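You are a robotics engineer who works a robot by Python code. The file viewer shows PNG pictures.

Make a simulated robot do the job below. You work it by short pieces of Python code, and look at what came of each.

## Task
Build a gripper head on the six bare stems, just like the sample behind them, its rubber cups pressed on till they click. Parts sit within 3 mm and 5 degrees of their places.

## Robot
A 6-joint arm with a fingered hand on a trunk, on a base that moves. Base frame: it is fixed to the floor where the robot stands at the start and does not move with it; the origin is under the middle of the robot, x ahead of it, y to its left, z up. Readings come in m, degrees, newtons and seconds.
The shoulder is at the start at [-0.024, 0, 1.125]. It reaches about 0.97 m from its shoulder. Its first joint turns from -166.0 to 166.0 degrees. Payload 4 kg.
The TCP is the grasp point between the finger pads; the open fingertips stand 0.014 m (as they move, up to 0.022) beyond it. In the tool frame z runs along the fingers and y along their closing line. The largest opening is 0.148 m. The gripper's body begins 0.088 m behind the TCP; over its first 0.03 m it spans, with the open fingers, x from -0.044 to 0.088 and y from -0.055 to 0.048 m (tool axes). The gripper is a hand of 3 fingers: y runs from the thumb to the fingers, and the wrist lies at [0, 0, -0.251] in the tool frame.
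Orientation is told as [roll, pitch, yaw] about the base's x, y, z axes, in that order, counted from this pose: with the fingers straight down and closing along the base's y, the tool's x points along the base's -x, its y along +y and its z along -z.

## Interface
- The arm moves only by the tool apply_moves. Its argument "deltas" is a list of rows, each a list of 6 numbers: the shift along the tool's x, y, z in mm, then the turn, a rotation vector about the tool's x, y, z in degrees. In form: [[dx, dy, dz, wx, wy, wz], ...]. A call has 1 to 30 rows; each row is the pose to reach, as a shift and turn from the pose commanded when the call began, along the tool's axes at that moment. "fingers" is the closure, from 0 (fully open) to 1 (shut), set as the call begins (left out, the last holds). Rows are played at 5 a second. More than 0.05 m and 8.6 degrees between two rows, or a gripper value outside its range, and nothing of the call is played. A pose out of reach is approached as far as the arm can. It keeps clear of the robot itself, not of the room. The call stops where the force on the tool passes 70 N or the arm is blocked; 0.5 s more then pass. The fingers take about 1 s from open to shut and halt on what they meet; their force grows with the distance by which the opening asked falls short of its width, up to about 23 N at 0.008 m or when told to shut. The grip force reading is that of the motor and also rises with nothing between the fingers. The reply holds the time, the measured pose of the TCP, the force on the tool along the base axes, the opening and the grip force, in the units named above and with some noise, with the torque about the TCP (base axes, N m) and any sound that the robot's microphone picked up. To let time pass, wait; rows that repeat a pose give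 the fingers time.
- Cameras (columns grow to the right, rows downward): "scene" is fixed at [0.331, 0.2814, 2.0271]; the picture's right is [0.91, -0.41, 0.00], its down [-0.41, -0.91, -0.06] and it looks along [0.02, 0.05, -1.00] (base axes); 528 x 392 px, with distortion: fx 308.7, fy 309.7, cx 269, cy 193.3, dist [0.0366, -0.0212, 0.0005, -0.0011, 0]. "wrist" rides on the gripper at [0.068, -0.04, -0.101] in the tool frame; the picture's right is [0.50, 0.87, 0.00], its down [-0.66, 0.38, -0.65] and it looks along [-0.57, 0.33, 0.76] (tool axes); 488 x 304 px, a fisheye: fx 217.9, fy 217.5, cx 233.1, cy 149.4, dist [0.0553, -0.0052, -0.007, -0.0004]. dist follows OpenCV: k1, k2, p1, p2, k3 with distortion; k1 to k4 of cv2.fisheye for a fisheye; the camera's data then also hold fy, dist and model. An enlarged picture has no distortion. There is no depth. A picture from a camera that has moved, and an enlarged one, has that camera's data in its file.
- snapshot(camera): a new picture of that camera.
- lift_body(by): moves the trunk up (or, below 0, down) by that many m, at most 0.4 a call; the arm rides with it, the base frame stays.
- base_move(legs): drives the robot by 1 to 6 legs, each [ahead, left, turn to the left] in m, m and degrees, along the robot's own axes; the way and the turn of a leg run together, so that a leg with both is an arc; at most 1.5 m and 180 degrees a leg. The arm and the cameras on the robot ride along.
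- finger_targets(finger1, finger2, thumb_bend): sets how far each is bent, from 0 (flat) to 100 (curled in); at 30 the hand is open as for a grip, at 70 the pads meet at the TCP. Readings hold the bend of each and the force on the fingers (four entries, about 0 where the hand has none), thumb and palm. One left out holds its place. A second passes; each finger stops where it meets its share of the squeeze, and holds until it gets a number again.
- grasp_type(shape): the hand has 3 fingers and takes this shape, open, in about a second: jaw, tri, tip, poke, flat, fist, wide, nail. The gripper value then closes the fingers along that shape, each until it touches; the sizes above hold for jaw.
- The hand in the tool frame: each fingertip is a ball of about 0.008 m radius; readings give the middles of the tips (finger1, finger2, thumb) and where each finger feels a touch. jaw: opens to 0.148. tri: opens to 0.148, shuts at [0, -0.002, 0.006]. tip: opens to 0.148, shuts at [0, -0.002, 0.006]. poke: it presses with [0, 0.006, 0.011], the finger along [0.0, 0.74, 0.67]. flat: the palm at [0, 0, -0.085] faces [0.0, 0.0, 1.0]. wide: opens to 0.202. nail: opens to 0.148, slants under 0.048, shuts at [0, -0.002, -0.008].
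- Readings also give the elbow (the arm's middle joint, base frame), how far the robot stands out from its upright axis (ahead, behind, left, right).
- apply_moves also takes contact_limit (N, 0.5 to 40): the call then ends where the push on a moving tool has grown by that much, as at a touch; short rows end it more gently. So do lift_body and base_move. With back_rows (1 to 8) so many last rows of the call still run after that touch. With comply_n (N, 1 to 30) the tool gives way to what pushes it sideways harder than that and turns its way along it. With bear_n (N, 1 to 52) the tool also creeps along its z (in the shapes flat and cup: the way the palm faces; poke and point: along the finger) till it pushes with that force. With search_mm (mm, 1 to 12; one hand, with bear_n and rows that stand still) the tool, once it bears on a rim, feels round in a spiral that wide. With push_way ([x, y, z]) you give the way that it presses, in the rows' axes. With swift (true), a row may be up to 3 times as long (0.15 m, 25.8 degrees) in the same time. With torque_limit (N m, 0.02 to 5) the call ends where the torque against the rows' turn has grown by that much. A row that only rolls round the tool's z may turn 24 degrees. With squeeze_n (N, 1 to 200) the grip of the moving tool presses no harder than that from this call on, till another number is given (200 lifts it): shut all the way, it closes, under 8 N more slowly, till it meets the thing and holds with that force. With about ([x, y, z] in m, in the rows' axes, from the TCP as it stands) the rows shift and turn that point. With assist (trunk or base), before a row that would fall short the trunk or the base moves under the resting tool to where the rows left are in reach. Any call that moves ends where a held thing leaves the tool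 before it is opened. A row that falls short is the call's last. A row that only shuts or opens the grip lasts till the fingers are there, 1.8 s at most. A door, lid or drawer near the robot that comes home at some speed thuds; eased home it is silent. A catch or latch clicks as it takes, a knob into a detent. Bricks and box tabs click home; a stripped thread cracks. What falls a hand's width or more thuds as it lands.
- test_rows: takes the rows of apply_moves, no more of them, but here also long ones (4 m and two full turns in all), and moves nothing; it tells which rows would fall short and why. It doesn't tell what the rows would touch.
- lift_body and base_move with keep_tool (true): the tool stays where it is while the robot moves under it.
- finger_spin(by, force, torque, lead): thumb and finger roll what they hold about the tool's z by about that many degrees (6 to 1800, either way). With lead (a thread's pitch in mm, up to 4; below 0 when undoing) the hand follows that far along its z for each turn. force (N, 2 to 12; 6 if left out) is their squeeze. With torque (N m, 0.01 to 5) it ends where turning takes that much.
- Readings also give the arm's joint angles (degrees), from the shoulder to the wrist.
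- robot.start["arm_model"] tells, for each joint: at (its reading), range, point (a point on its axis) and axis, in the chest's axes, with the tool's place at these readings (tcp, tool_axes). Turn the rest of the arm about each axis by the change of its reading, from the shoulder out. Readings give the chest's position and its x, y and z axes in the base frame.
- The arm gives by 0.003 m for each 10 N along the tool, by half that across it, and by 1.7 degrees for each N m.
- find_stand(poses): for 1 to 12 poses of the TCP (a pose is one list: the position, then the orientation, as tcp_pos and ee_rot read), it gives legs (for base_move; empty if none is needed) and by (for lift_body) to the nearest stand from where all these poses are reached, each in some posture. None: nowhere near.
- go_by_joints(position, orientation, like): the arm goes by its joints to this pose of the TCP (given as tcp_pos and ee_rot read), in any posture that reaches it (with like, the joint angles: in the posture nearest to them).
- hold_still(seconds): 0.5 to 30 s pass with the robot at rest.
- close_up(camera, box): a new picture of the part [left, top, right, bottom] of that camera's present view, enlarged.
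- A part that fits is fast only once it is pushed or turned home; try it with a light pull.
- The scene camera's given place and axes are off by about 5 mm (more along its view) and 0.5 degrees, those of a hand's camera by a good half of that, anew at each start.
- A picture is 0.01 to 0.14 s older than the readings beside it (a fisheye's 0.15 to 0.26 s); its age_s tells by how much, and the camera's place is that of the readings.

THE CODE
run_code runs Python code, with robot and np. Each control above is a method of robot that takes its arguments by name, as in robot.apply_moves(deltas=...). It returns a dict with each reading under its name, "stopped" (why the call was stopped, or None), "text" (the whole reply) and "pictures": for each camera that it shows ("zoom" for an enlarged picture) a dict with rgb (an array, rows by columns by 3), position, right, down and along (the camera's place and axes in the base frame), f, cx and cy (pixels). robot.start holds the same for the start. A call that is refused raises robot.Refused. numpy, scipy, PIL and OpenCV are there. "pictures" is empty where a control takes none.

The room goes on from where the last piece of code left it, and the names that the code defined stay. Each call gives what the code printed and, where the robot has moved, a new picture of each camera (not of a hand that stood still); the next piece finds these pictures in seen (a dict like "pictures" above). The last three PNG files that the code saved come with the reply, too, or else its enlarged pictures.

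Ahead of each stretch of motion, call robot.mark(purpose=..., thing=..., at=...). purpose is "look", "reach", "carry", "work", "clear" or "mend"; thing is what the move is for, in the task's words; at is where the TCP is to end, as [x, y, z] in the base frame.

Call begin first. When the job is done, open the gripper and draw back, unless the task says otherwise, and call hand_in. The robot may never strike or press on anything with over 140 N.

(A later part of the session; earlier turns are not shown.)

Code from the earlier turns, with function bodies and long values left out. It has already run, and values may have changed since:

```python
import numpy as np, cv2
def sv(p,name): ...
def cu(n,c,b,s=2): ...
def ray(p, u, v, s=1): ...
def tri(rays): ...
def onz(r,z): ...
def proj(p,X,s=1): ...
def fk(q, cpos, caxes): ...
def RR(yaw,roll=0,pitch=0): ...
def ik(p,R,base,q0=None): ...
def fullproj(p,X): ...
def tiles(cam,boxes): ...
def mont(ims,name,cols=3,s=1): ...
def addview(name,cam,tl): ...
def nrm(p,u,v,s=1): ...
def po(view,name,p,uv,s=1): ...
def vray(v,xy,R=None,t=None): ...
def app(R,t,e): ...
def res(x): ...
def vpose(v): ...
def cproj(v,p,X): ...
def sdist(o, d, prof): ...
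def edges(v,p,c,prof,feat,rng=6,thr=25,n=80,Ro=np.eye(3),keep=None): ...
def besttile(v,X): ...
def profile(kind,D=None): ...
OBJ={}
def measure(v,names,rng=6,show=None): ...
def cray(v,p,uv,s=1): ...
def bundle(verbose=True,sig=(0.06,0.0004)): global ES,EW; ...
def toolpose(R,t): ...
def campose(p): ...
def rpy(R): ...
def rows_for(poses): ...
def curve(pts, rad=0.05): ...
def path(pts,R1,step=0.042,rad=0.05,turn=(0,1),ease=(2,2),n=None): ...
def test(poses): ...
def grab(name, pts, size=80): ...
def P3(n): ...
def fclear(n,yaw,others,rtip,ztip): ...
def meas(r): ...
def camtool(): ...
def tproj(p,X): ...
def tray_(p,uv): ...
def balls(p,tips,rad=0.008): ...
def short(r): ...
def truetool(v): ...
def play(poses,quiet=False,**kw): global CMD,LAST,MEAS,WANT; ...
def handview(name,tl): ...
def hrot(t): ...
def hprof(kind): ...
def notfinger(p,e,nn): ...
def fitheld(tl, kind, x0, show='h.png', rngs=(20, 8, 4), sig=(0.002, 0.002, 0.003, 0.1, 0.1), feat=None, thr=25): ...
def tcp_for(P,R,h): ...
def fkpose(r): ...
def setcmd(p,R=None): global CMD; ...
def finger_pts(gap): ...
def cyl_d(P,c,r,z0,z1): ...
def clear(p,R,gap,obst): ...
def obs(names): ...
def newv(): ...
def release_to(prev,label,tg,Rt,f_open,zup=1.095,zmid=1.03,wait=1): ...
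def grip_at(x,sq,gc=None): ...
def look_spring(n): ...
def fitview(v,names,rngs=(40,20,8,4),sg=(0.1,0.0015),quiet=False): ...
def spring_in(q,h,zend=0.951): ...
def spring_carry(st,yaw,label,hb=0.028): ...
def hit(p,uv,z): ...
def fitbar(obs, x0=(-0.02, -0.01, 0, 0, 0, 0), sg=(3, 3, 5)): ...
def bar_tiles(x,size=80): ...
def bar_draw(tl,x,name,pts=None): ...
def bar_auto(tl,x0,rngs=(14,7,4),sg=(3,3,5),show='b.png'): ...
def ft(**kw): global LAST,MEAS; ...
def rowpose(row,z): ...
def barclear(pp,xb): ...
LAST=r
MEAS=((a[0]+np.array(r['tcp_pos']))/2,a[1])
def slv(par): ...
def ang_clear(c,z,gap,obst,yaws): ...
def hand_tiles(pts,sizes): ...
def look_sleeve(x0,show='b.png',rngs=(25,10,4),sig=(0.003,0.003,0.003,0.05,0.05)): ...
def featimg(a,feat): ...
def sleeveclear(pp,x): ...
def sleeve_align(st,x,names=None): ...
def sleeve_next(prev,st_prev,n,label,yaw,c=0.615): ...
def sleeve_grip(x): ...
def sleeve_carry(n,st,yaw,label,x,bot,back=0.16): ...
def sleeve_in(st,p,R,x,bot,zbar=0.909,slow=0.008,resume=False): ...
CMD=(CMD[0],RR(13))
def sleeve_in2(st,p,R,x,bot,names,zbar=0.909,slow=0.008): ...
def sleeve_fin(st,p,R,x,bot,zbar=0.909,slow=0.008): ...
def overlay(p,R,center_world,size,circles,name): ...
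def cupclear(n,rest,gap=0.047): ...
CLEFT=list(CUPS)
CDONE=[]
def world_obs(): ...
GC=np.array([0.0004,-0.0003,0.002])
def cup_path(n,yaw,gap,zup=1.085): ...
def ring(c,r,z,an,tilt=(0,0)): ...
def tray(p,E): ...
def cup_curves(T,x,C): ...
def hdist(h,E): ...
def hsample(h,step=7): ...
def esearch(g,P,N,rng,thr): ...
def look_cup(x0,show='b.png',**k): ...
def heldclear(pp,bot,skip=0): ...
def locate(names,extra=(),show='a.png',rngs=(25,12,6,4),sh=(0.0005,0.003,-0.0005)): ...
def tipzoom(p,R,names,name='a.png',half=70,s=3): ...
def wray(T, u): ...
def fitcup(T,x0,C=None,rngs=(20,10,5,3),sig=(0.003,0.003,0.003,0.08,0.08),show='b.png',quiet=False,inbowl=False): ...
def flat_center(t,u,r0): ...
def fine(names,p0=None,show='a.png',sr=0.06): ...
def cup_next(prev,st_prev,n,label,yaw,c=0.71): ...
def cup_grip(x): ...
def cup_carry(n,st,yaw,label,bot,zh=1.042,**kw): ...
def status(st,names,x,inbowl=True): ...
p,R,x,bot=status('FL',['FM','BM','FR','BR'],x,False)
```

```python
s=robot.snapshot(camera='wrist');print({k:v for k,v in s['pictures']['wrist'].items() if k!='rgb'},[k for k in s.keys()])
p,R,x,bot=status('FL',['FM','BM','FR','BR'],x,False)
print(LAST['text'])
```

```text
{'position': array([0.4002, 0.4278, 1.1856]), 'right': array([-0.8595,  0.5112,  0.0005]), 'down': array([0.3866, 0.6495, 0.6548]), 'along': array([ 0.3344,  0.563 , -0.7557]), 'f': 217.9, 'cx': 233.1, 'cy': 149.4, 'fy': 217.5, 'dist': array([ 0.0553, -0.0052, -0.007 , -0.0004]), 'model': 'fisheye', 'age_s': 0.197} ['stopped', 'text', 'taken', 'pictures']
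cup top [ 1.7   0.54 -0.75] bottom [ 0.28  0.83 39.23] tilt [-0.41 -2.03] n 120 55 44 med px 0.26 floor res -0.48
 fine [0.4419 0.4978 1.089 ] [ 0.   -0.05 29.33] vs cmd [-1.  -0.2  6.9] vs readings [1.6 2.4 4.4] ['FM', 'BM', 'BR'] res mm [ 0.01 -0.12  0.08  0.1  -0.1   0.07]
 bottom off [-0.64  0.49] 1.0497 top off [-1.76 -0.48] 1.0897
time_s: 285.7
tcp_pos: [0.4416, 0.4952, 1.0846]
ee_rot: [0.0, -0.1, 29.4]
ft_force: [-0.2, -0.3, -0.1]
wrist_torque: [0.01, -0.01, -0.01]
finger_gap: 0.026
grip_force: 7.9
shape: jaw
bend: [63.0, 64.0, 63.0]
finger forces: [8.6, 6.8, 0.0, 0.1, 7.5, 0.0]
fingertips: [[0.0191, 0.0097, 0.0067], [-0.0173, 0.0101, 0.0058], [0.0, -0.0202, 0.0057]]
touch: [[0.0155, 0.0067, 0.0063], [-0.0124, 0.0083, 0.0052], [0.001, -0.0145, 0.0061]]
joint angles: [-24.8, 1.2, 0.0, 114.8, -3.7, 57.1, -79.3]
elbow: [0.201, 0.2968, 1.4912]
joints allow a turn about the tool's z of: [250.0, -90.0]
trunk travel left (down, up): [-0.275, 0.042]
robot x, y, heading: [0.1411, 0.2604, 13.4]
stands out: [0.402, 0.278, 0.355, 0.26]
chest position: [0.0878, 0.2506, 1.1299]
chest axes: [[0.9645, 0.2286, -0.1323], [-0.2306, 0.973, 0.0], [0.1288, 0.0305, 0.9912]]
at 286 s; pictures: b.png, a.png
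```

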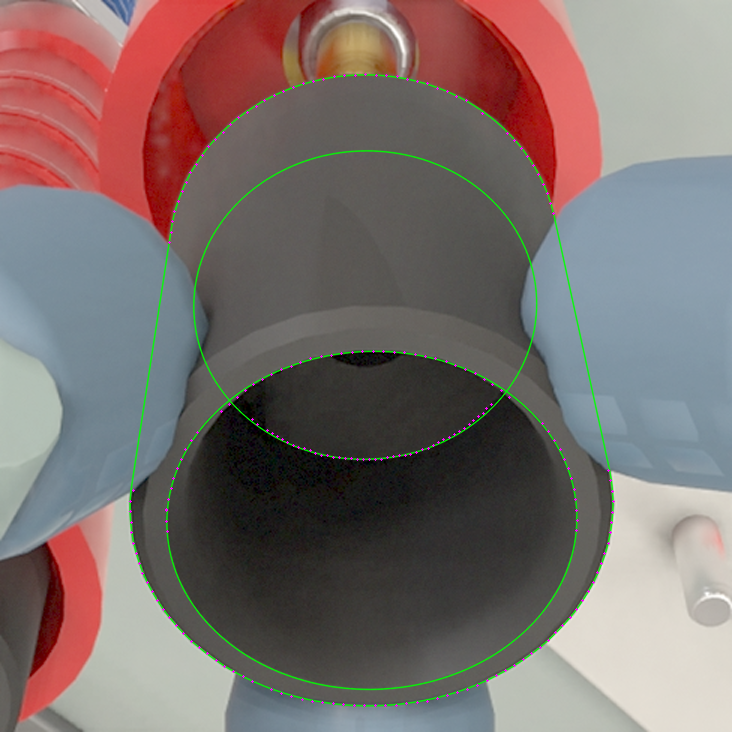

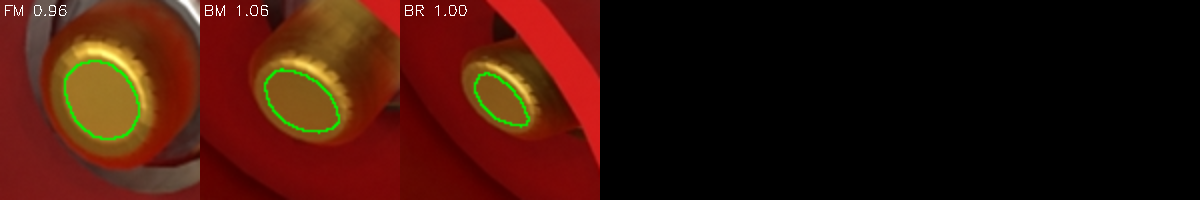

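```python
def cup_bowl(st,p,R,bot,zb=1.0245):
    setcmd(p);B=p+R@bot;q=p+np.r_[OBJ[st][1]-B[:2],0];h=B[2]-zb
    return play([(q+[0,0,-k*h],CMD[1]) for k in (0.25,0.65,0.95,1.0)])
p=np.array([p[0]-0.0004,p[1]+0.0002,1.0845])
r=cup_bowl('FL',p,R,bot)
p,R,x,bot=status('FL',['FM','BM','FR','BR'],x)
```

```text
t 286.8 stop None | tcp [0.4421 0.4937 1.0619] [ 0.07 -0.07 29.38] err mm [-0.4 -3.6 -1.8] F [-0.1, 0.6, -0.1] T [0.0, -0.02, -0.02] gap 0.026 grip 7.7 ff [8.3, 7.2, 0.0, 0.0, 6.7, 0.0]
  >> touch: [[0.0139, 0.0079, 0.0056], [-0.012, 0.0093, 0.0058], [0.0005, -0.0143, 0.0059]]
cup top [ 1.55  0.93 -0.83] bottom [ 0.13  0.81 39.14] tilt [ 0.16 -2.03] n 70 53 43 med px 0.25 floor res -0.16
 fine [0.443  0.4972 1.0629] [ 0.11 -0.08 29.34] vs cmd [ 0.5 -0.1 -0.9] vs readings [1.  3.5 0.5] ['FM', 'BM', 'BR'] res mm [-0.11 -0.07  0.02  0.24  0.09 -0.16]
 bottom off [0.63 0.02] 1.0237 top off [-0.67 -0.67] 1.0637
at 287 s; pictures: scene, wrist, b.png, a.png
```

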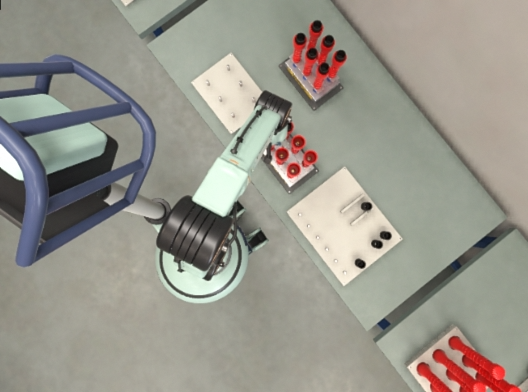

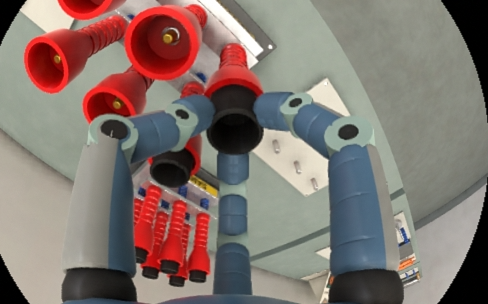

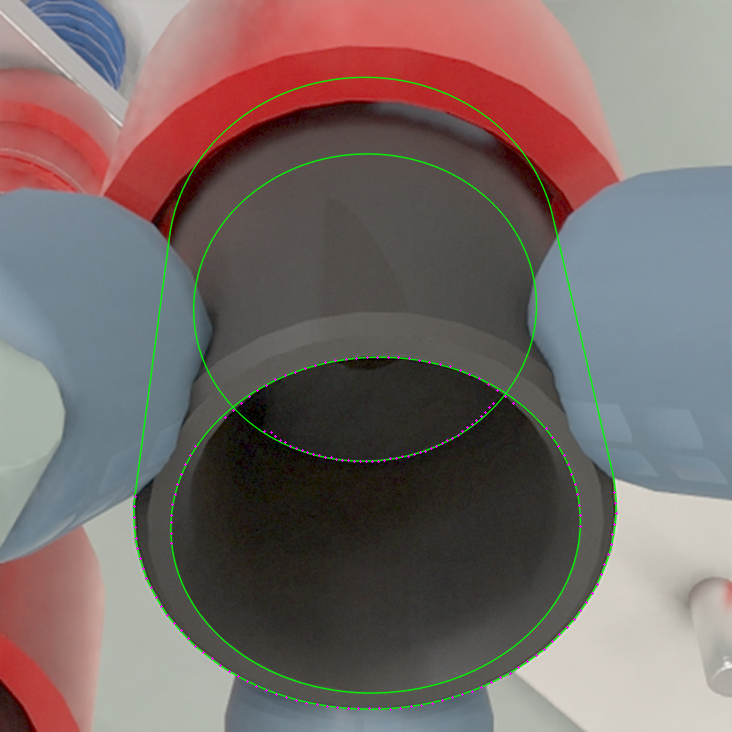

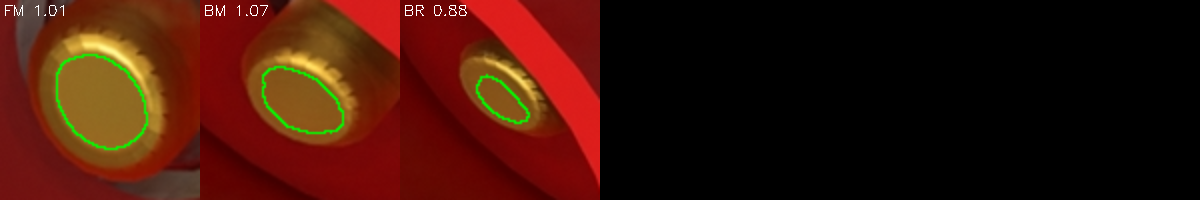

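```python
def cup_press(st,label,p,R,bot,zb=1.0095):
    p=np.array([p[0],p[1],min(p[2],MEAS[0][2]+0.0003)])
    setcmd(p);B=p+R@bot;q=p+np.r_[OBJ[st][1]-B[:2],0];h=B[2]-zb
    robot.mark(purpose='work',thing=label,at=[float(q[0]),float(q[1]),float(q[2]-h)])
    ks=[0.0005,0.002]+list(np.linspace(0.002,h,5)[1:])
    return play([(q+[0,0,-k],CMD[1]) for k in ks],contact_limit=8)
r=cup_press('FL','second rubber cup',p,R,bot)
p,R,x,bot=status('FL',['FM','BM','FR','BR'],x)
```

```text
t 288.5 stop None | tcp [0.4429 0.4941 1.0505] [ 0.11 -0.15 29.39] err mm [ 0.5 -3.1  1.9] F [3.2, 2.1, 3.4] T [0.0, 0.01, 0.05] gap 0.0267 grip 7.5 ff [6.8, 6.3, 0.0, 0.0, 6.2, 0.1]
  >> touch: [[0.0143, 0.008, 0.0063], [-0.013, 0.0103, 0.0058], [0.0008, -0.0145, 0.0049]] / heard: snap
cup top [ 0.72  1.04 -1.07] bottom [-0.24  1.03 38.92] tilt [ 0.03 -1.37] n 69 55 43 med px 0.19 floor res -0.14
 fine [0.4419 0.4971 1.0507] [ 0.14 -0.18 29.36] vs cmd [-0.5 -0.1  2. ] vs readings [-0.   2.8 -0.1] ['FM'] res mm [0. 0.]
 bottom off [-0.23  0.33] 1.0117 top off [-1.14 -0.27] 1.0517
at 289 s; pictures: scene, wrist, b.png, a.png
```

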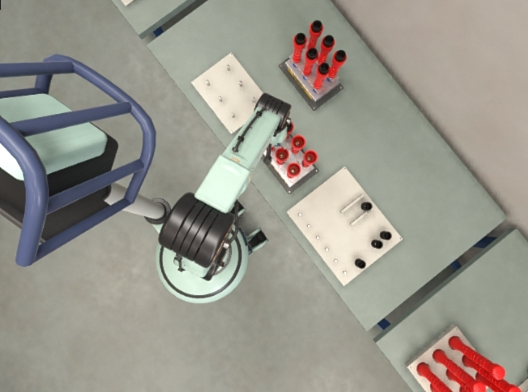

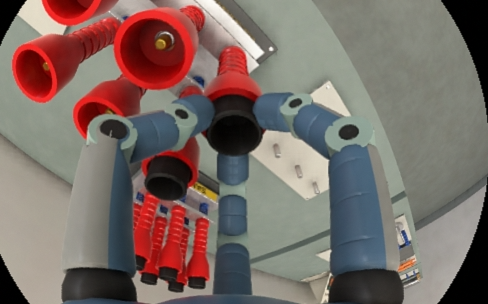

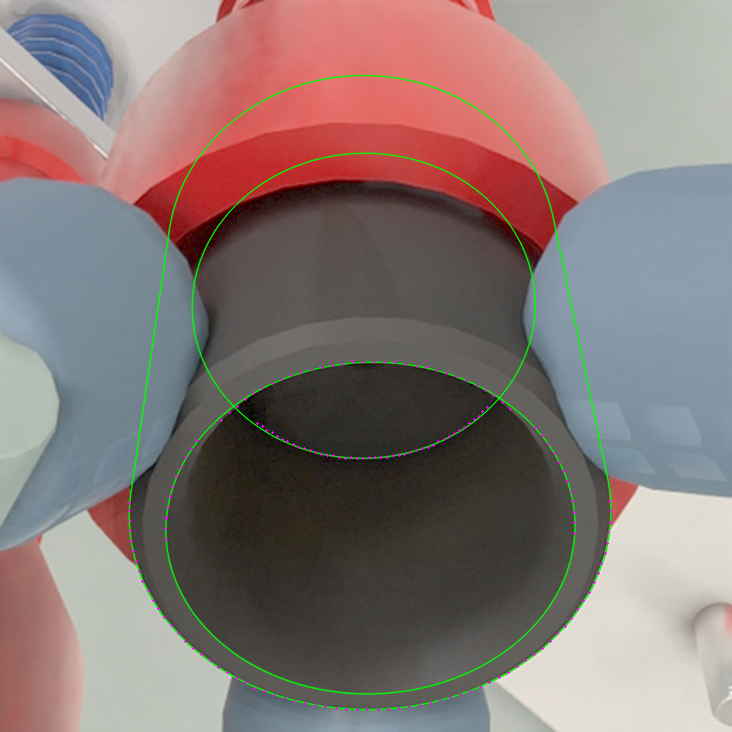

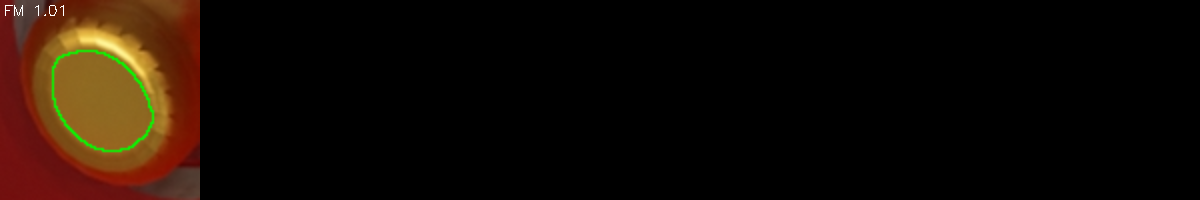

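```python
def cup_pull(dz=0.005):
    q=CMD[0].copy()
    return play([(q+[0,0,k],CMD[1]) for k in (dz*.55,dz,dz,dz)])
r=cup_pull(0.0052)
p,R,x,bot=status('FL',['FM','BM','FR','BR'],x)
```

```text
t 289.5 stop None | tcp [0.4425 0.4947 1.0514] [ 0.11 -0.07 29.37] err mm [ 0.1 -2.4 -2.5] F [1.5, 1.7, -7.6] T [0.01, -0.01, 0.0] gap 0.0261 grip 7.8 ff [8.0, 6.5, 0.0, 0.0, 6.1, 0.0]
  >> mean force: [1.76, 1.62, -6.44] / touch: [[0.0145, 0.0084, 0.0056], [-0.0129, 0.0104, 0.0062], [0.0011, -0.0131, 0.006]]
cup top [0.56 1.17 0.  ] bottom [ 0.4   1.11 40.  ] tilt [ 0.07 -0.22] n 65 51 41 med px 0.25 floor res -0.06
 fine [0.4428 0.4975 1.0514] [ 0.12 -0.06 29.33] vs cmd [ 0.4  0.3 -2.4] vs readings [ 0.6  2.8 -0. ] ['FM'] res mm [0. 0.]
 bottom off [-0.01  0.43] 1.0114 top off [-0.17  0.3 ] 1.0514
at 290 s; pictures: scene, wrist, b.png, a.png
```

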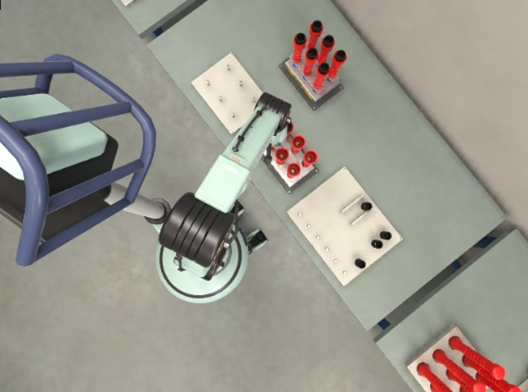

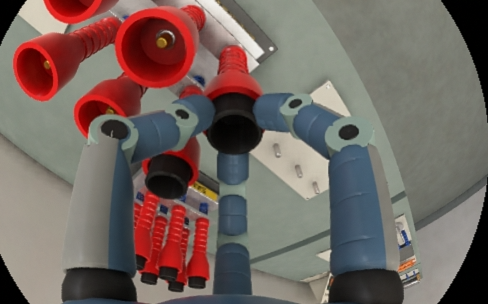

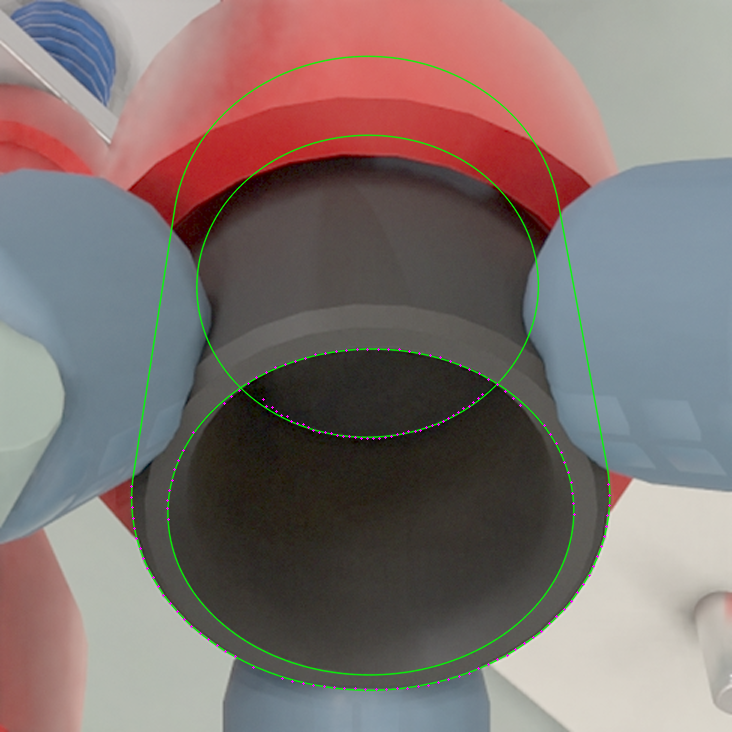

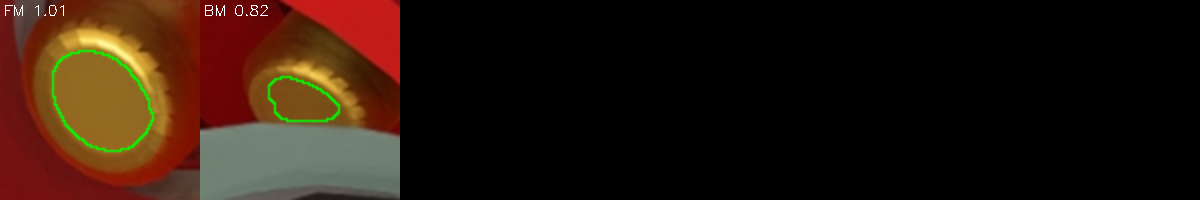

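```python
def cup_next(prev,st_prev,n,label,yaw,c=0.71):
    CDONE.append(st_prev);cup_path(n,yaw,0.044,zup=1.10)
    robot.mark(purpose='clear',thing=prev,at=[float(CMD[0][0]),float(CMD[0][1]),1.10])
    play([CMD],fingers=c)
    setcmd([CMD[0][0],CMD[0][1],MEAS[0][2]-0.0003]);pp,tg=cup_path(n,yaw,0.044,zup=1.10)
    robot.mark(purpose='reach',thing=label,at=[float(v) for v in tg])
    r=play(pp)
    return look_cup(np.r_[GC,0,0],rngs=(45,25,10,5,3),sig=(0.004,0.004,0.004,0.01,0.01))
x,bot=cup_next('second rubber cup','FL','c2','third rubber cup',29)
```

```text
[7, 26, 36, 48, 48, 47, 55, 80, 110, 134, 150, 140, 110, 80, 46, 19, 6, 6]
t 291.4 stop None | tcp [0.4432 0.4948 1.0508] [ 0.12 -0.1  29.33] err mm [ 0.8 -2.4 -3.1] F [-0.9, 0.4, 0.1] T [0.0, -0.02, 0.0] gap 0.0433 grip 0.1 ff [0.0, 0.1, 0.0, 0.0, 0.0, 0.0]
  >> mean force: [0.14, 0.21, -0.21]
[6, 24, 35, 49, 48, 47, 54, 78, 109, 133, 150, 141, 111, 81, 46, 19, 6, 6]
t 295.5 stop None | tcp [0.6901 0.1495 0.8741] [ 0.12 -0.04 29.35] err mm [ 2.3 -3.3  3.9] F [-0.6, -0.1, -0.6] T [0.01, -0.03, 0.0] gap 0.0434 grip 0.1 ff [0.1, 0.0, 0.0, 0.0, 0.0, 0.0]
cup top [2.92 3.22 3.51] bottom [ 2.89  3.13 43.51] tilt [ 0.14 -0.05] n 143 51 44 med px 0.18 floor res 0.03
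at 295 s; pictures: scene, wrist, b.png
```

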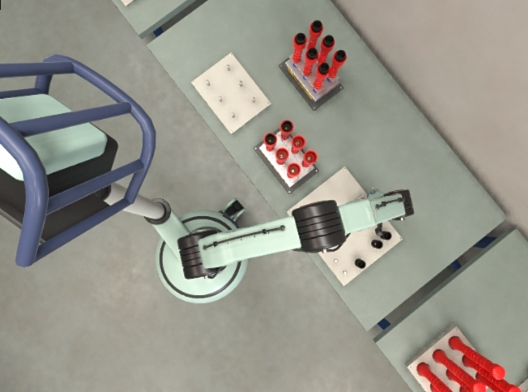

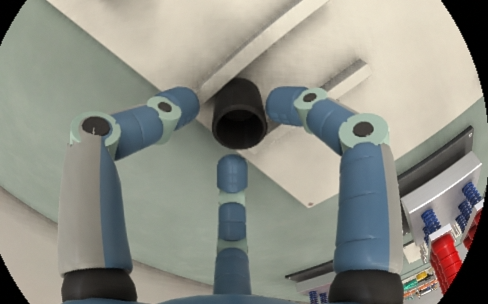

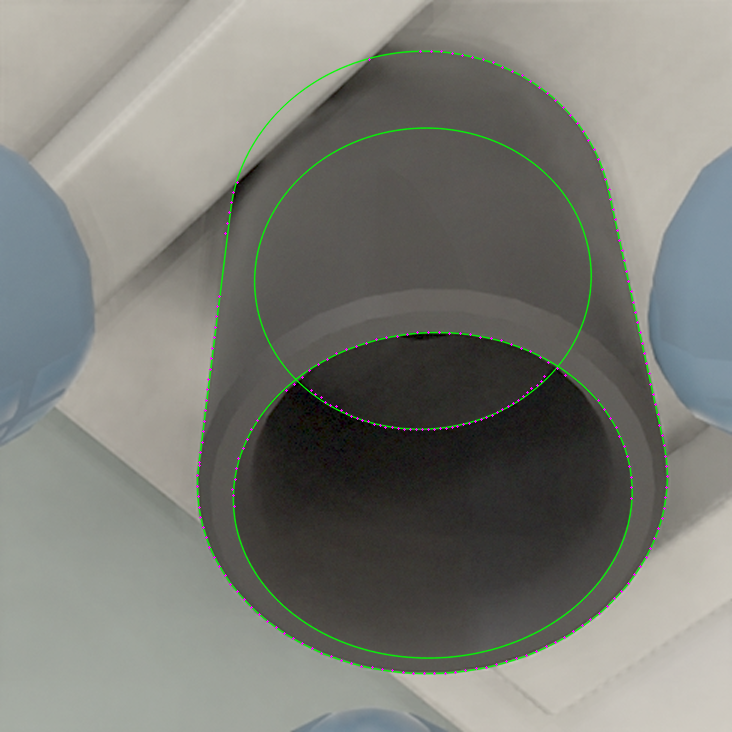

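```python
P=(CMD[0]+CMD[1]@np.array([0.0026,0.0031,0.0022]),CMD[1])
r=play([P,P])
x,bot=look_cup(np.r_[GC,0,0],rngs=(45,25,10,5,3),sig=(0.004,0.004,0.004,0.01,0.01))
```

```text
t 295.9 stop None | tcp [0.6855 0.1499 0.872 ] [ 0.06 -0.05 29.31] err mm [ 1.4 -4.3  3.9] F [-0.5, 0.1, 0.1] T [0.04, 0.01, -0.01] gap 0.0434 grip 0.1 ff [0.0, 0.0, 0.0, 0.0, 0.0, 0.0]
cup top [1.63 1.58 2.27] bottom [ 1.64  1.56 42.27] tilt [0.03 0.01] n 145 51 43 med px 0.17 floor res -0.01
at 296 s; pictures: scene, wrist, b.png
```

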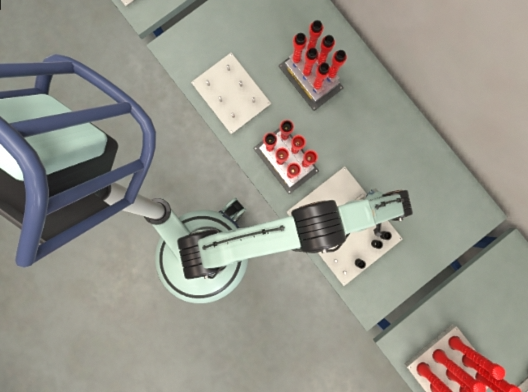

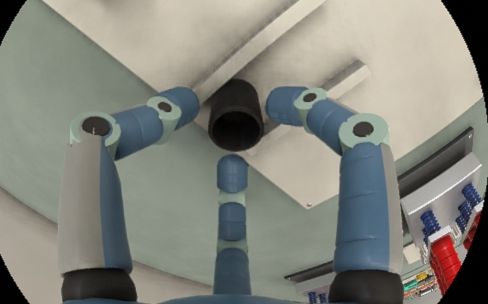

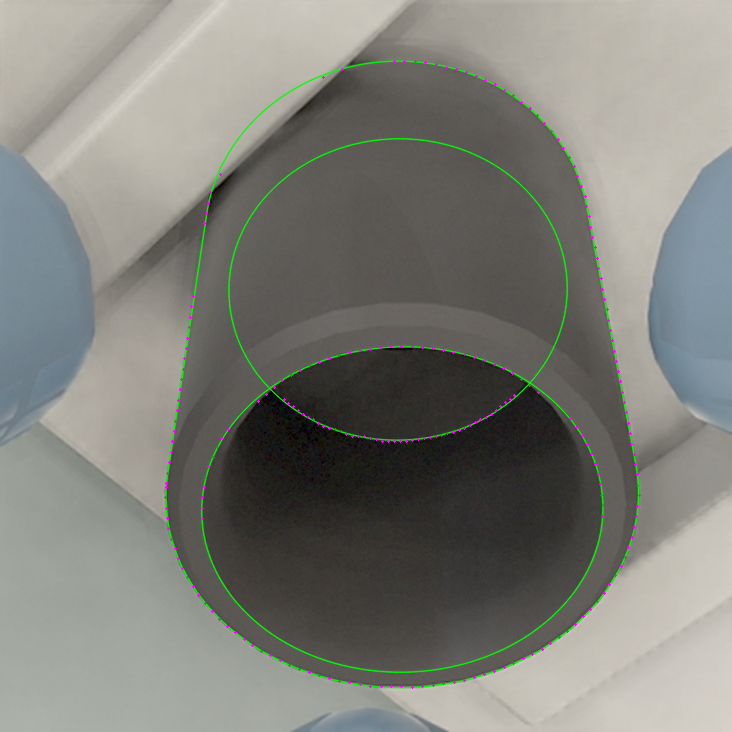

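```python
r=play([CMD],fingers=1.0,squeeze_n=7.9)
x,bot=look_cup([0.0005,0.0003,0.0,0,0],rngs=(30,15,6,3))
```

```text
t 297.2 stop None | tcp [0.6857 0.15   0.8719] [ 0.09 -0.03 29.31] err mm [ 1.6 -4.2  3.8] F [0.2, 0.5, -1.2] T [0.0, 0.01, 0.02] gap 0.0281 grip 8.0 ff [6.3, 6.9, 0.0, 0.0, 6.6, 0.0]
  >> mean force: [-0.16, 0.21, -0.01] / touch: [[0.0128, 0.0058, 0.0052], [-0.0132, 0.0062, 0.0064], [0.0, -0.0169, 0.0044]]
cup top [ 0.49 -1.44  0.63] bottom [-0.06  0.01 40.6 ] tilt [-2.09 -0.79] n 103 49 47 med px 0.19 floor res -0.06
at 297 s; pictures: scene, wrist, b.png
```

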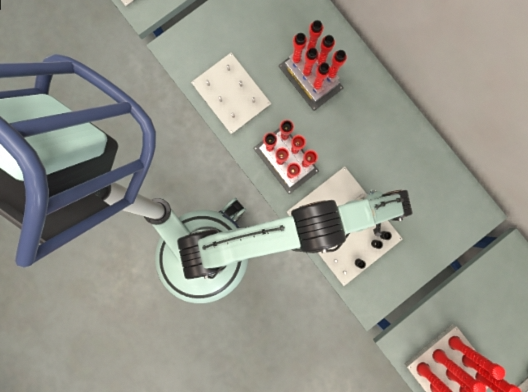

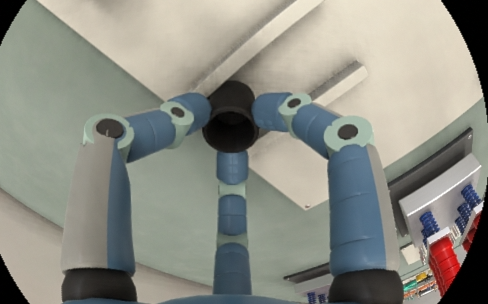

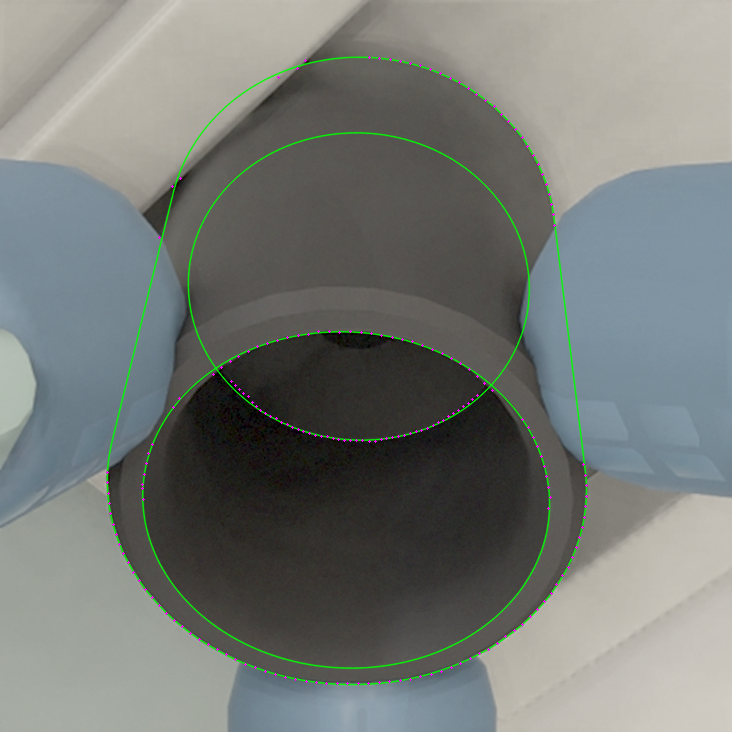

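```python
def cup_carry(n,st,yaw,label,bot,zh=1.042,**kw):
    if n in CLEFT: CLEFT.remove(n)
    m=MEAS[0]+[0.0006,0.0025,-0.001];setcmd(np.r_[(CMD[0][:2]+m[:2])/2,m[2]])
    Rt=RR(yaw);tg=tcp_for([*OBJ[st][1],zh],Rt,bot)
    a=CMD[0];u=np.r_[tg[:2]-a[:2],0];L=np.linalg.norm(u);u/=L;zt=1.078+bot[2]
    back=0.07+max(0,(OBJ[st][1]-OBJ['FR'][1])@u[:2],(OBJ[st][1]-OBJ['BR'][1])@u[:2])
    pts=[[*a[:2],a[2]+0.07],np.r_[tg[:2],zt]-u*back,[*tg[:2],zt],tg+[0,0,0.0008]]
    pp=path(pts,Rt,rad=0.05,turn=(0.15,0.9),ease=(3,3.5),step=0.038)+[(tg,Rt)];cl=heldclear(pp,bot);print(cl)
    t=robot.test_rows(deltas=rows_for(pp))['text']
    assert t.startswith('every row') and min(cl[2:-4])>9 and min(cl)>3,t
    robot.mark(purpose='carry',thing=label,at=[float(tg[0]),float(tg[1]),1.063])
    return play(pp,**kw)
r=cup_carry('c2','BM',29,'third rubber cup',bot)
p,R,x,bot=status('BM',['FM','FR','BR'],x,False)
```

```text
[74, 84, 107, 138, 168, 142, 119, 97, 76, 54, 41, 42, 41, 31, 15, 7, 6]
t 300.9 stop None | tcp [0.5227 0.4513 1.0834] [ 0.07 -0.07 29.34] err mm [ 0.4 -1.4  0.8] F [-0.8, 0.0, -0.6] T [0.01, 0.02, -0.01] gap 0.0278 grip 8.0 ff [6.3, 6.4, 0.2, 0.0, 7.9, 0.0]
  >> touch: [[0.0128, 0.006, 0.0061], [-0.0138, 0.0047, 0.0056], [-0.0001, -0.0169, 0.005]]
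cup top [-0.14 -1.73  0.52] bottom [-0.01 -1.03 40.51] tilt [-1.    0.17] n 103 53 44 med px 0.2 floor res 0.01
 fine [0.5225 0.4535 1.0843] [ 0.04 -0.12 29.38] vs cmd [0.2 0.8 1.7] vs readings [-0.1  2.4  0.2] ['FM', 'BR'] res mm [ 0.   -0.16  0.    0.16]
 bottom off [ 0.74 -0.05] 1.0438 top off [ 1.13 -0.67] 1.0838
at 301 s; pictures: scene, wrist, b.png, a.png
```

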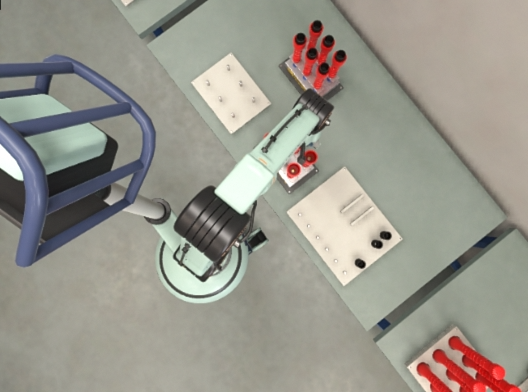

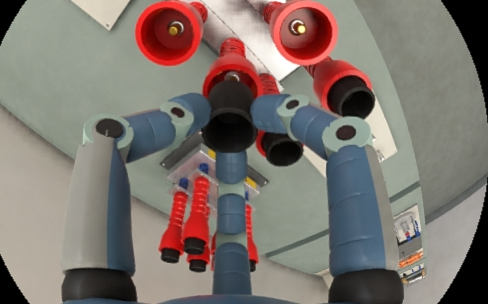

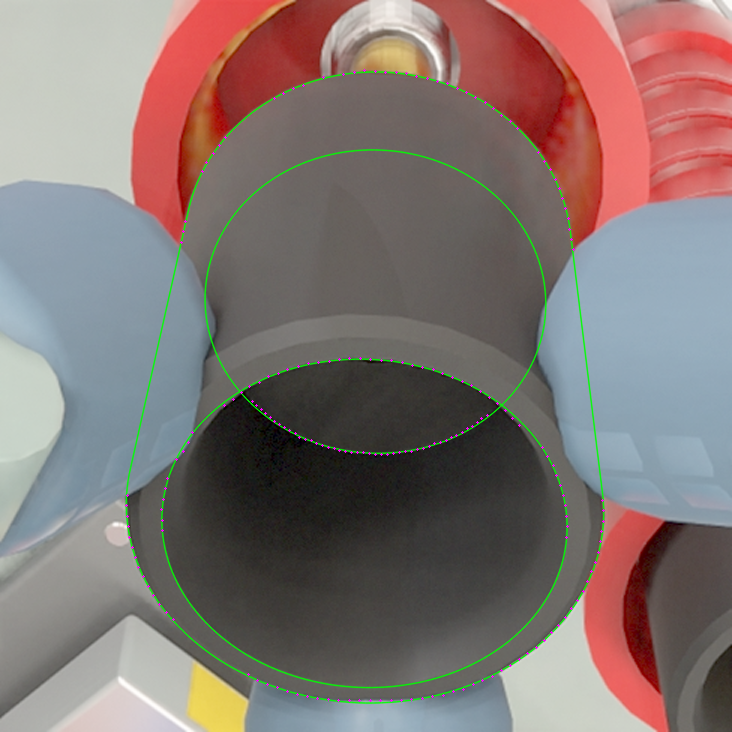

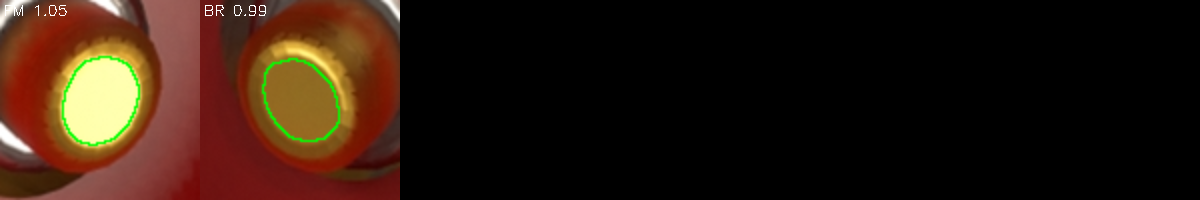

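```python
r=cup_bowl('BM',p,R,bot)
p,R,x,bot=status('BM',['FM','BR'],x)
B=p+R@bot
assert np.linalg.norm(B[:2]-OBJ['BM'][1])<0.0025 and abs(p[2]-MEAS[0][2])<0.002
r=cup_press('BM','third rubber cup',p,R,bot)
p,R,x,bot=status('BM',['FM','BR'],x)
```

```text
t 301.9 stop None | tcp [0.5198 0.4513 1.0649] [ 0.09 -0.04 29.37] err mm [-1.9 -2.2 -0.1] F [0.0, -0.4, 0.0] T [-0.01, 0.02, 0.01] gap 0.0279 grip 7.6 ff [6.3, 6.4, 0.0, 0.1, 8.0, 0.0]
  >> touch: [[0.0129, 0.0057, 0.0054], [-0.0137, 0.0054, 0.0055], [0.0002, -0.0169, 0.0056]]
cup top [ 0.04 -1.81  0.34] bottom [ 0.06 -1.29 40.34] tilt [-0.75  0.03] n 68 53 44 med px 0.25 floor res -0.11
 fine [0.521  0.4539 1.0667] [ 0.09 -0.05 29.39] vs cmd [-0.8  0.3  1.7] vs readings [1.3 2.8 1.3] ['FM', 'BR'] res mm [ 0.02 -0.12 -0.03  0.14]
 bottom off [-0.75  0.09] 1.0264 top off [-0.47 -0.43] 1.0664
t 303.4 stop None | tcp [0.522  0.4521 1.0513] [ 0.14 -0.28 29.26] err mm [ 0.2 -1.6  1.4] F [0.8, 0.5, 7.5] T [0.0, -0.01, -0.01] gap 0.0282 grip 7.9 ff [6.9, 7.9, 0.0, 0.0, 9.1, 0.0]
  >> touch: [[0.0134, 0.0056, 0.0046], [-0.0145, 0.006, 0.0065], [0.0003, -0.0163, 0.005]] / heard: snap
cup top [ 0.17 -1.8  -0.14] bottom [ 0.1  -0.96 39.85] tilt [-1.2 -0.1] n 68 52 32 med px 0.29 floor res -0.29
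 fine [0.5217 0.4533 1.052 ] [ 0.13 -0.23 29.32] vs cmd [-0.  -0.5  2.2] vs readings [0.8 1.8 1.1] ['FM', 'BR'] res mm [ 0.02 -0.19 -0.02  0.2 ]
 bottom off [-0.14 -0.15] 1.0122 top off [ 0.11 -1.07] 1.0522
at 303 s; pictures: scene, wrist, b.png, a.png
```

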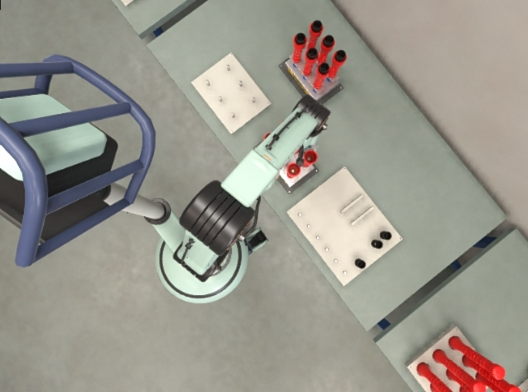

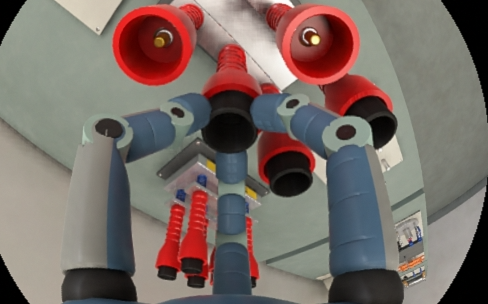

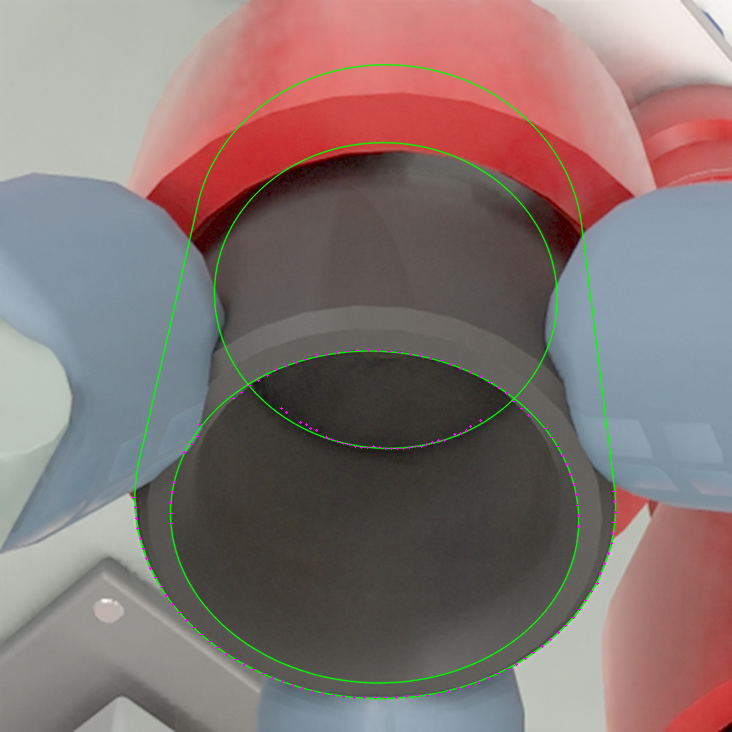

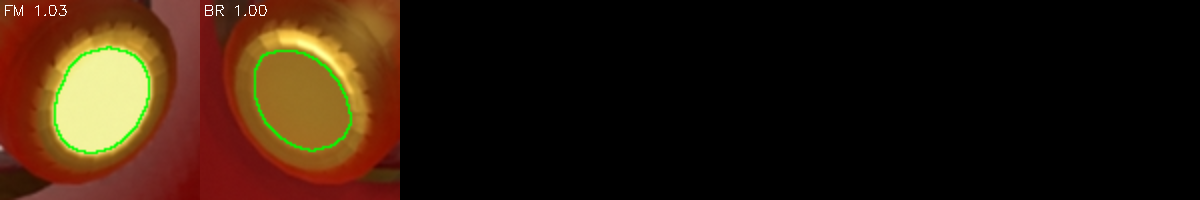

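```python
r=cup_pull(0.0055)
p,R,x,bot=status('BM',['FM','BR'],x)
```

```text
t 304.2 stop None | tcp [0.5209 0.4517 1.0514] [ 0.15 -0.07 29.27] err mm [-0.8 -2.  -4. ] F [1.0, 2.6, -3.9] T [0.01, 0.04, 0.0] gap 0.0281 grip 8.4 ff [5.7, 7.2, 0.0, 0.0, 7.1, 0.1]
  >> mean force: [1.89, 2.96, -3.43] / touch: [[0.0126, 0.0057, 0.0064], [-0.0142, 0.0056, 0.006], [0.0005, -0.0163, 0.0045]]
cup top [-0.1  -1.38  0.45] bottom [-0.12 -1.59 40.45] tilt [ 0.3  -0.03] n 65 52 32 med px 0.27 floor res -0.25
 fine [0.5213 0.4541 1.0518] [ 0.12 -0.05 29.37] vs cmd [-0.5  0.3 -3.6] vs readings [ 0.6  2.9 -0.2] ['FM', 'BR'] res mm [-0.01 -0.2   0.01  0.2 ]
 bottom off [-0.22  0.13] 1.0113 top off [-0.33  0.21] 1.0513
at 304 s; pictures: scene, wrist, b.png, a.png
```

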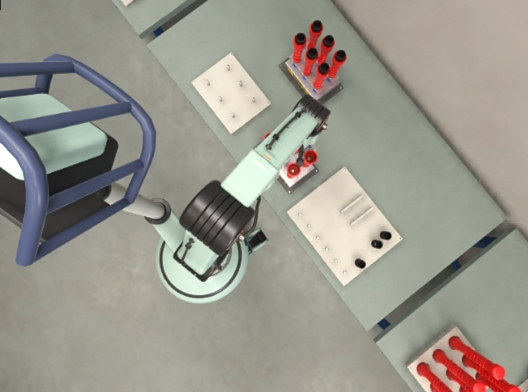

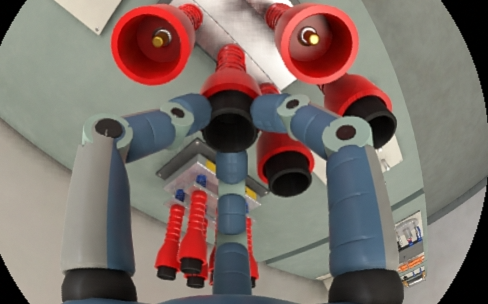

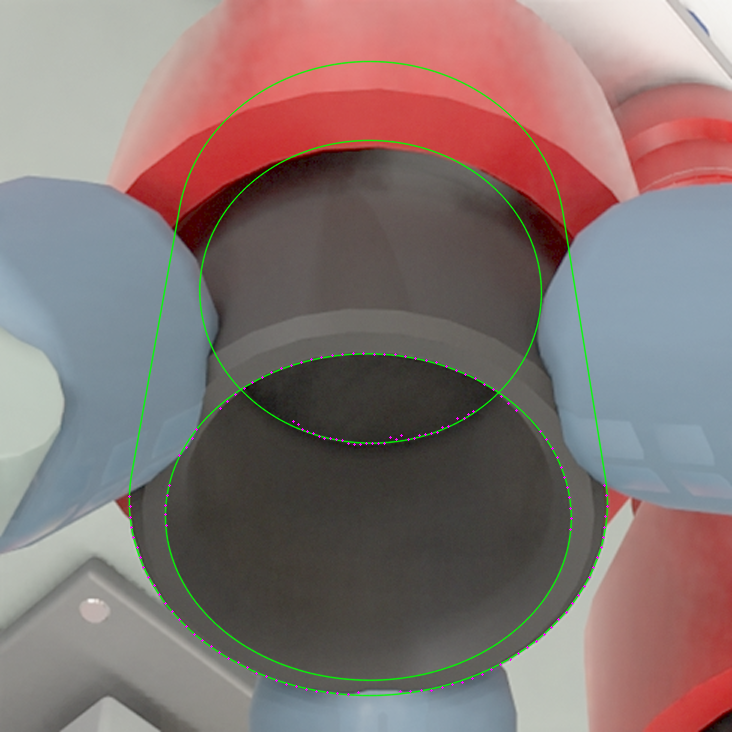

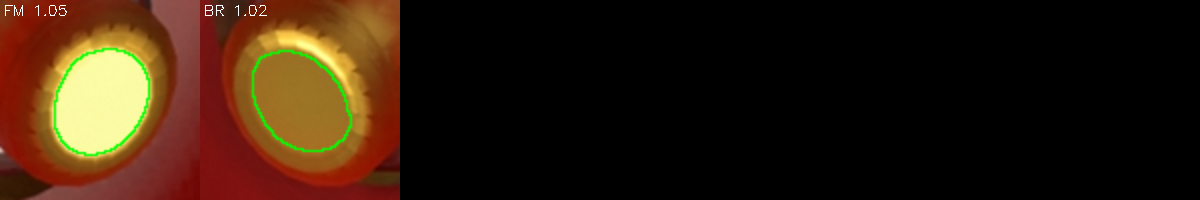

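```python
def cup_next(prev,st_prev,n,label,yaw,c=0.71):
    CDONE.append(st_prev);cup_path(n,yaw,0.044,zup=1.10)
    robot.mark(purpose='clear',thing=prev,at=[float(CMD[0][0]),float(CMD[0][1]),1.10])
    play([CMD],fingers=c)
    m=MEAS[0]+[0.0006,0.0028,0.0003];setcmd(np.r_[(CMD[0][:2]+m[:2])/2,m[2]]);pp,tg=cup_path(n,yaw,0.044,zup=1.10)
    pp[-1]=(tg+[0,0,0.0008],pp[-1][1]);pp.append((tg,pp[-1][1]))
    robot.mark(purpose='reach',thing=label,at=[float(v) for v in tg])
    r=play(pp)
    return look_cup(np.r_[GC,0,0],rngs=(45,25,10,5,3),sig=(0.004,0.004,0.004,0.01,0.01))
x,bot=cup_next('third rubber cup','BM','c5','fourth rubber cup',29)
```

```text
[7, 25, 33, 49, 52, 71, 99, 130, 162, 196, 229, 202, 169, 138, 108, 78, 45, 18, 6, 6]
t 305.6 stop None | tcp [0.5208 0.45   1.0524] [ 0.08 -0.03 29.29] err mm [-1.  -3.8 -3. ] F [0.6, 0.1, 0.3] T [-0.02, 0.01, 0.0] gap 0.0437 grip 0.1 ff [0.0, 0.0, 0.0, 0.0, 0.0, 0.1]
  >> mean force: [0.17, 0.68, -0.26]
[6, 24, 33, 49, 51, 70, 98, 128, 161, 195, 228, 203, 170, 138, 109, 79, 45, 18, 6, 6]
t 310.0 stop None | tcp [ 0.5745 -0.0313  0.8708] [ 0.17 -0.06 29.32] err mm [ 2.1 -1.8  0.5] F [-0.2, -0.7, -0.5] T [-0.01, 0.01, -0.01] gap 0.0408 grip 0.2 ff [0.0, 0.0, 0.1, 0.0, 0.0, 0.1]
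cup top [2.94 1.35 1.77] bottom [ 2.9   1.21 41.77] tilt [ 0.21 -0.06] n 171 51 41 med px 0.14 floor res 0.02
at 310 s; pictures: scene, wrist, b.png
```

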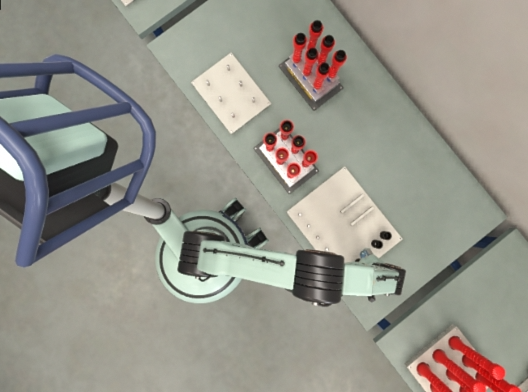

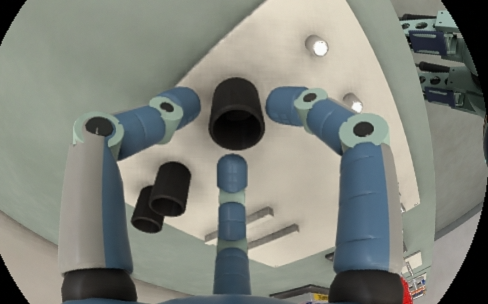

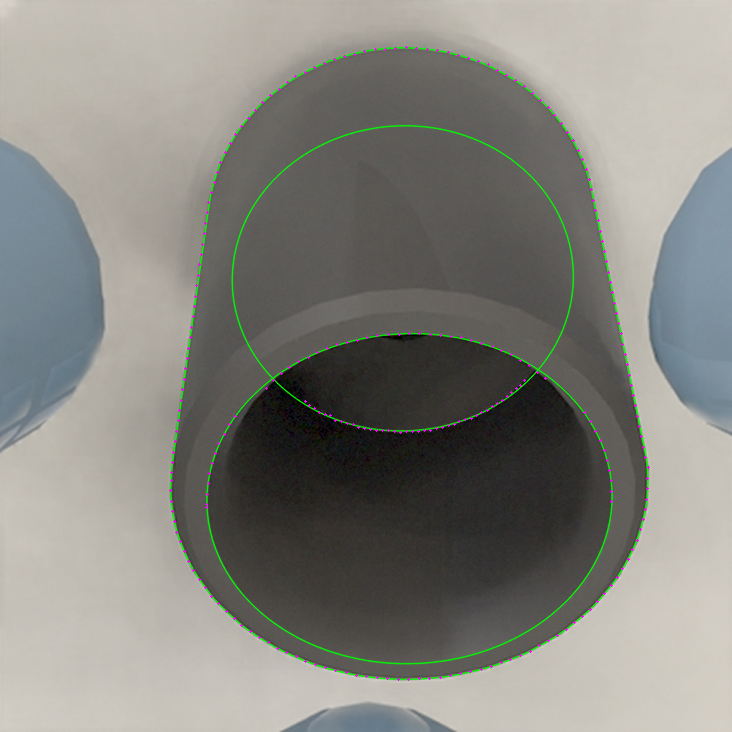

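```python
def cup_grip(x):
    d=x[:3]-[0.0005,0.0,0.0019]
    if np.linalg.norm(d[:2])>0.0018 or abs(d[2])>0.0012:
        play([(CMD[0]+CMD[1]@d,CMD[1])],quiet=True)
    r=play([CMD],fingers=1.0,squeeze_n=7.9)
    return look_cup([0.0003,0,0.0006,0,0],rngs=(30,15,6,3))
x,bot=cup_grip(x)
```

```text
t 311.6 stop None | tcp [ 0.5726 -0.031   0.8712] [ 0.12 -0.04 29.31] err mm [ 3.  -1.5  0.8] F [0.1, 0.2, -0.7] T [-0.02, 0.05, 0.0] gap 0.0251 grip 8.5 ff [6.8, 6.5, 0.1, 0.1, 6.9, 0.0]
  >> mean force: [0.15, -0.02, 0.54] / touch: [[0.0152, 0.0076, 0.0061], [-0.0116, 0.0097, 0.006], [0.0006, -0.0134, 0.006]]
cup top [1.25 1.16 0.5 ] bottom [ 1.17  0.74 40.5 ] tilt [ 0.6  -0.12] n 130 53 42 med px 0.2 floor res 0.25
at 312 s; pictures: scene, wrist, b.png
```

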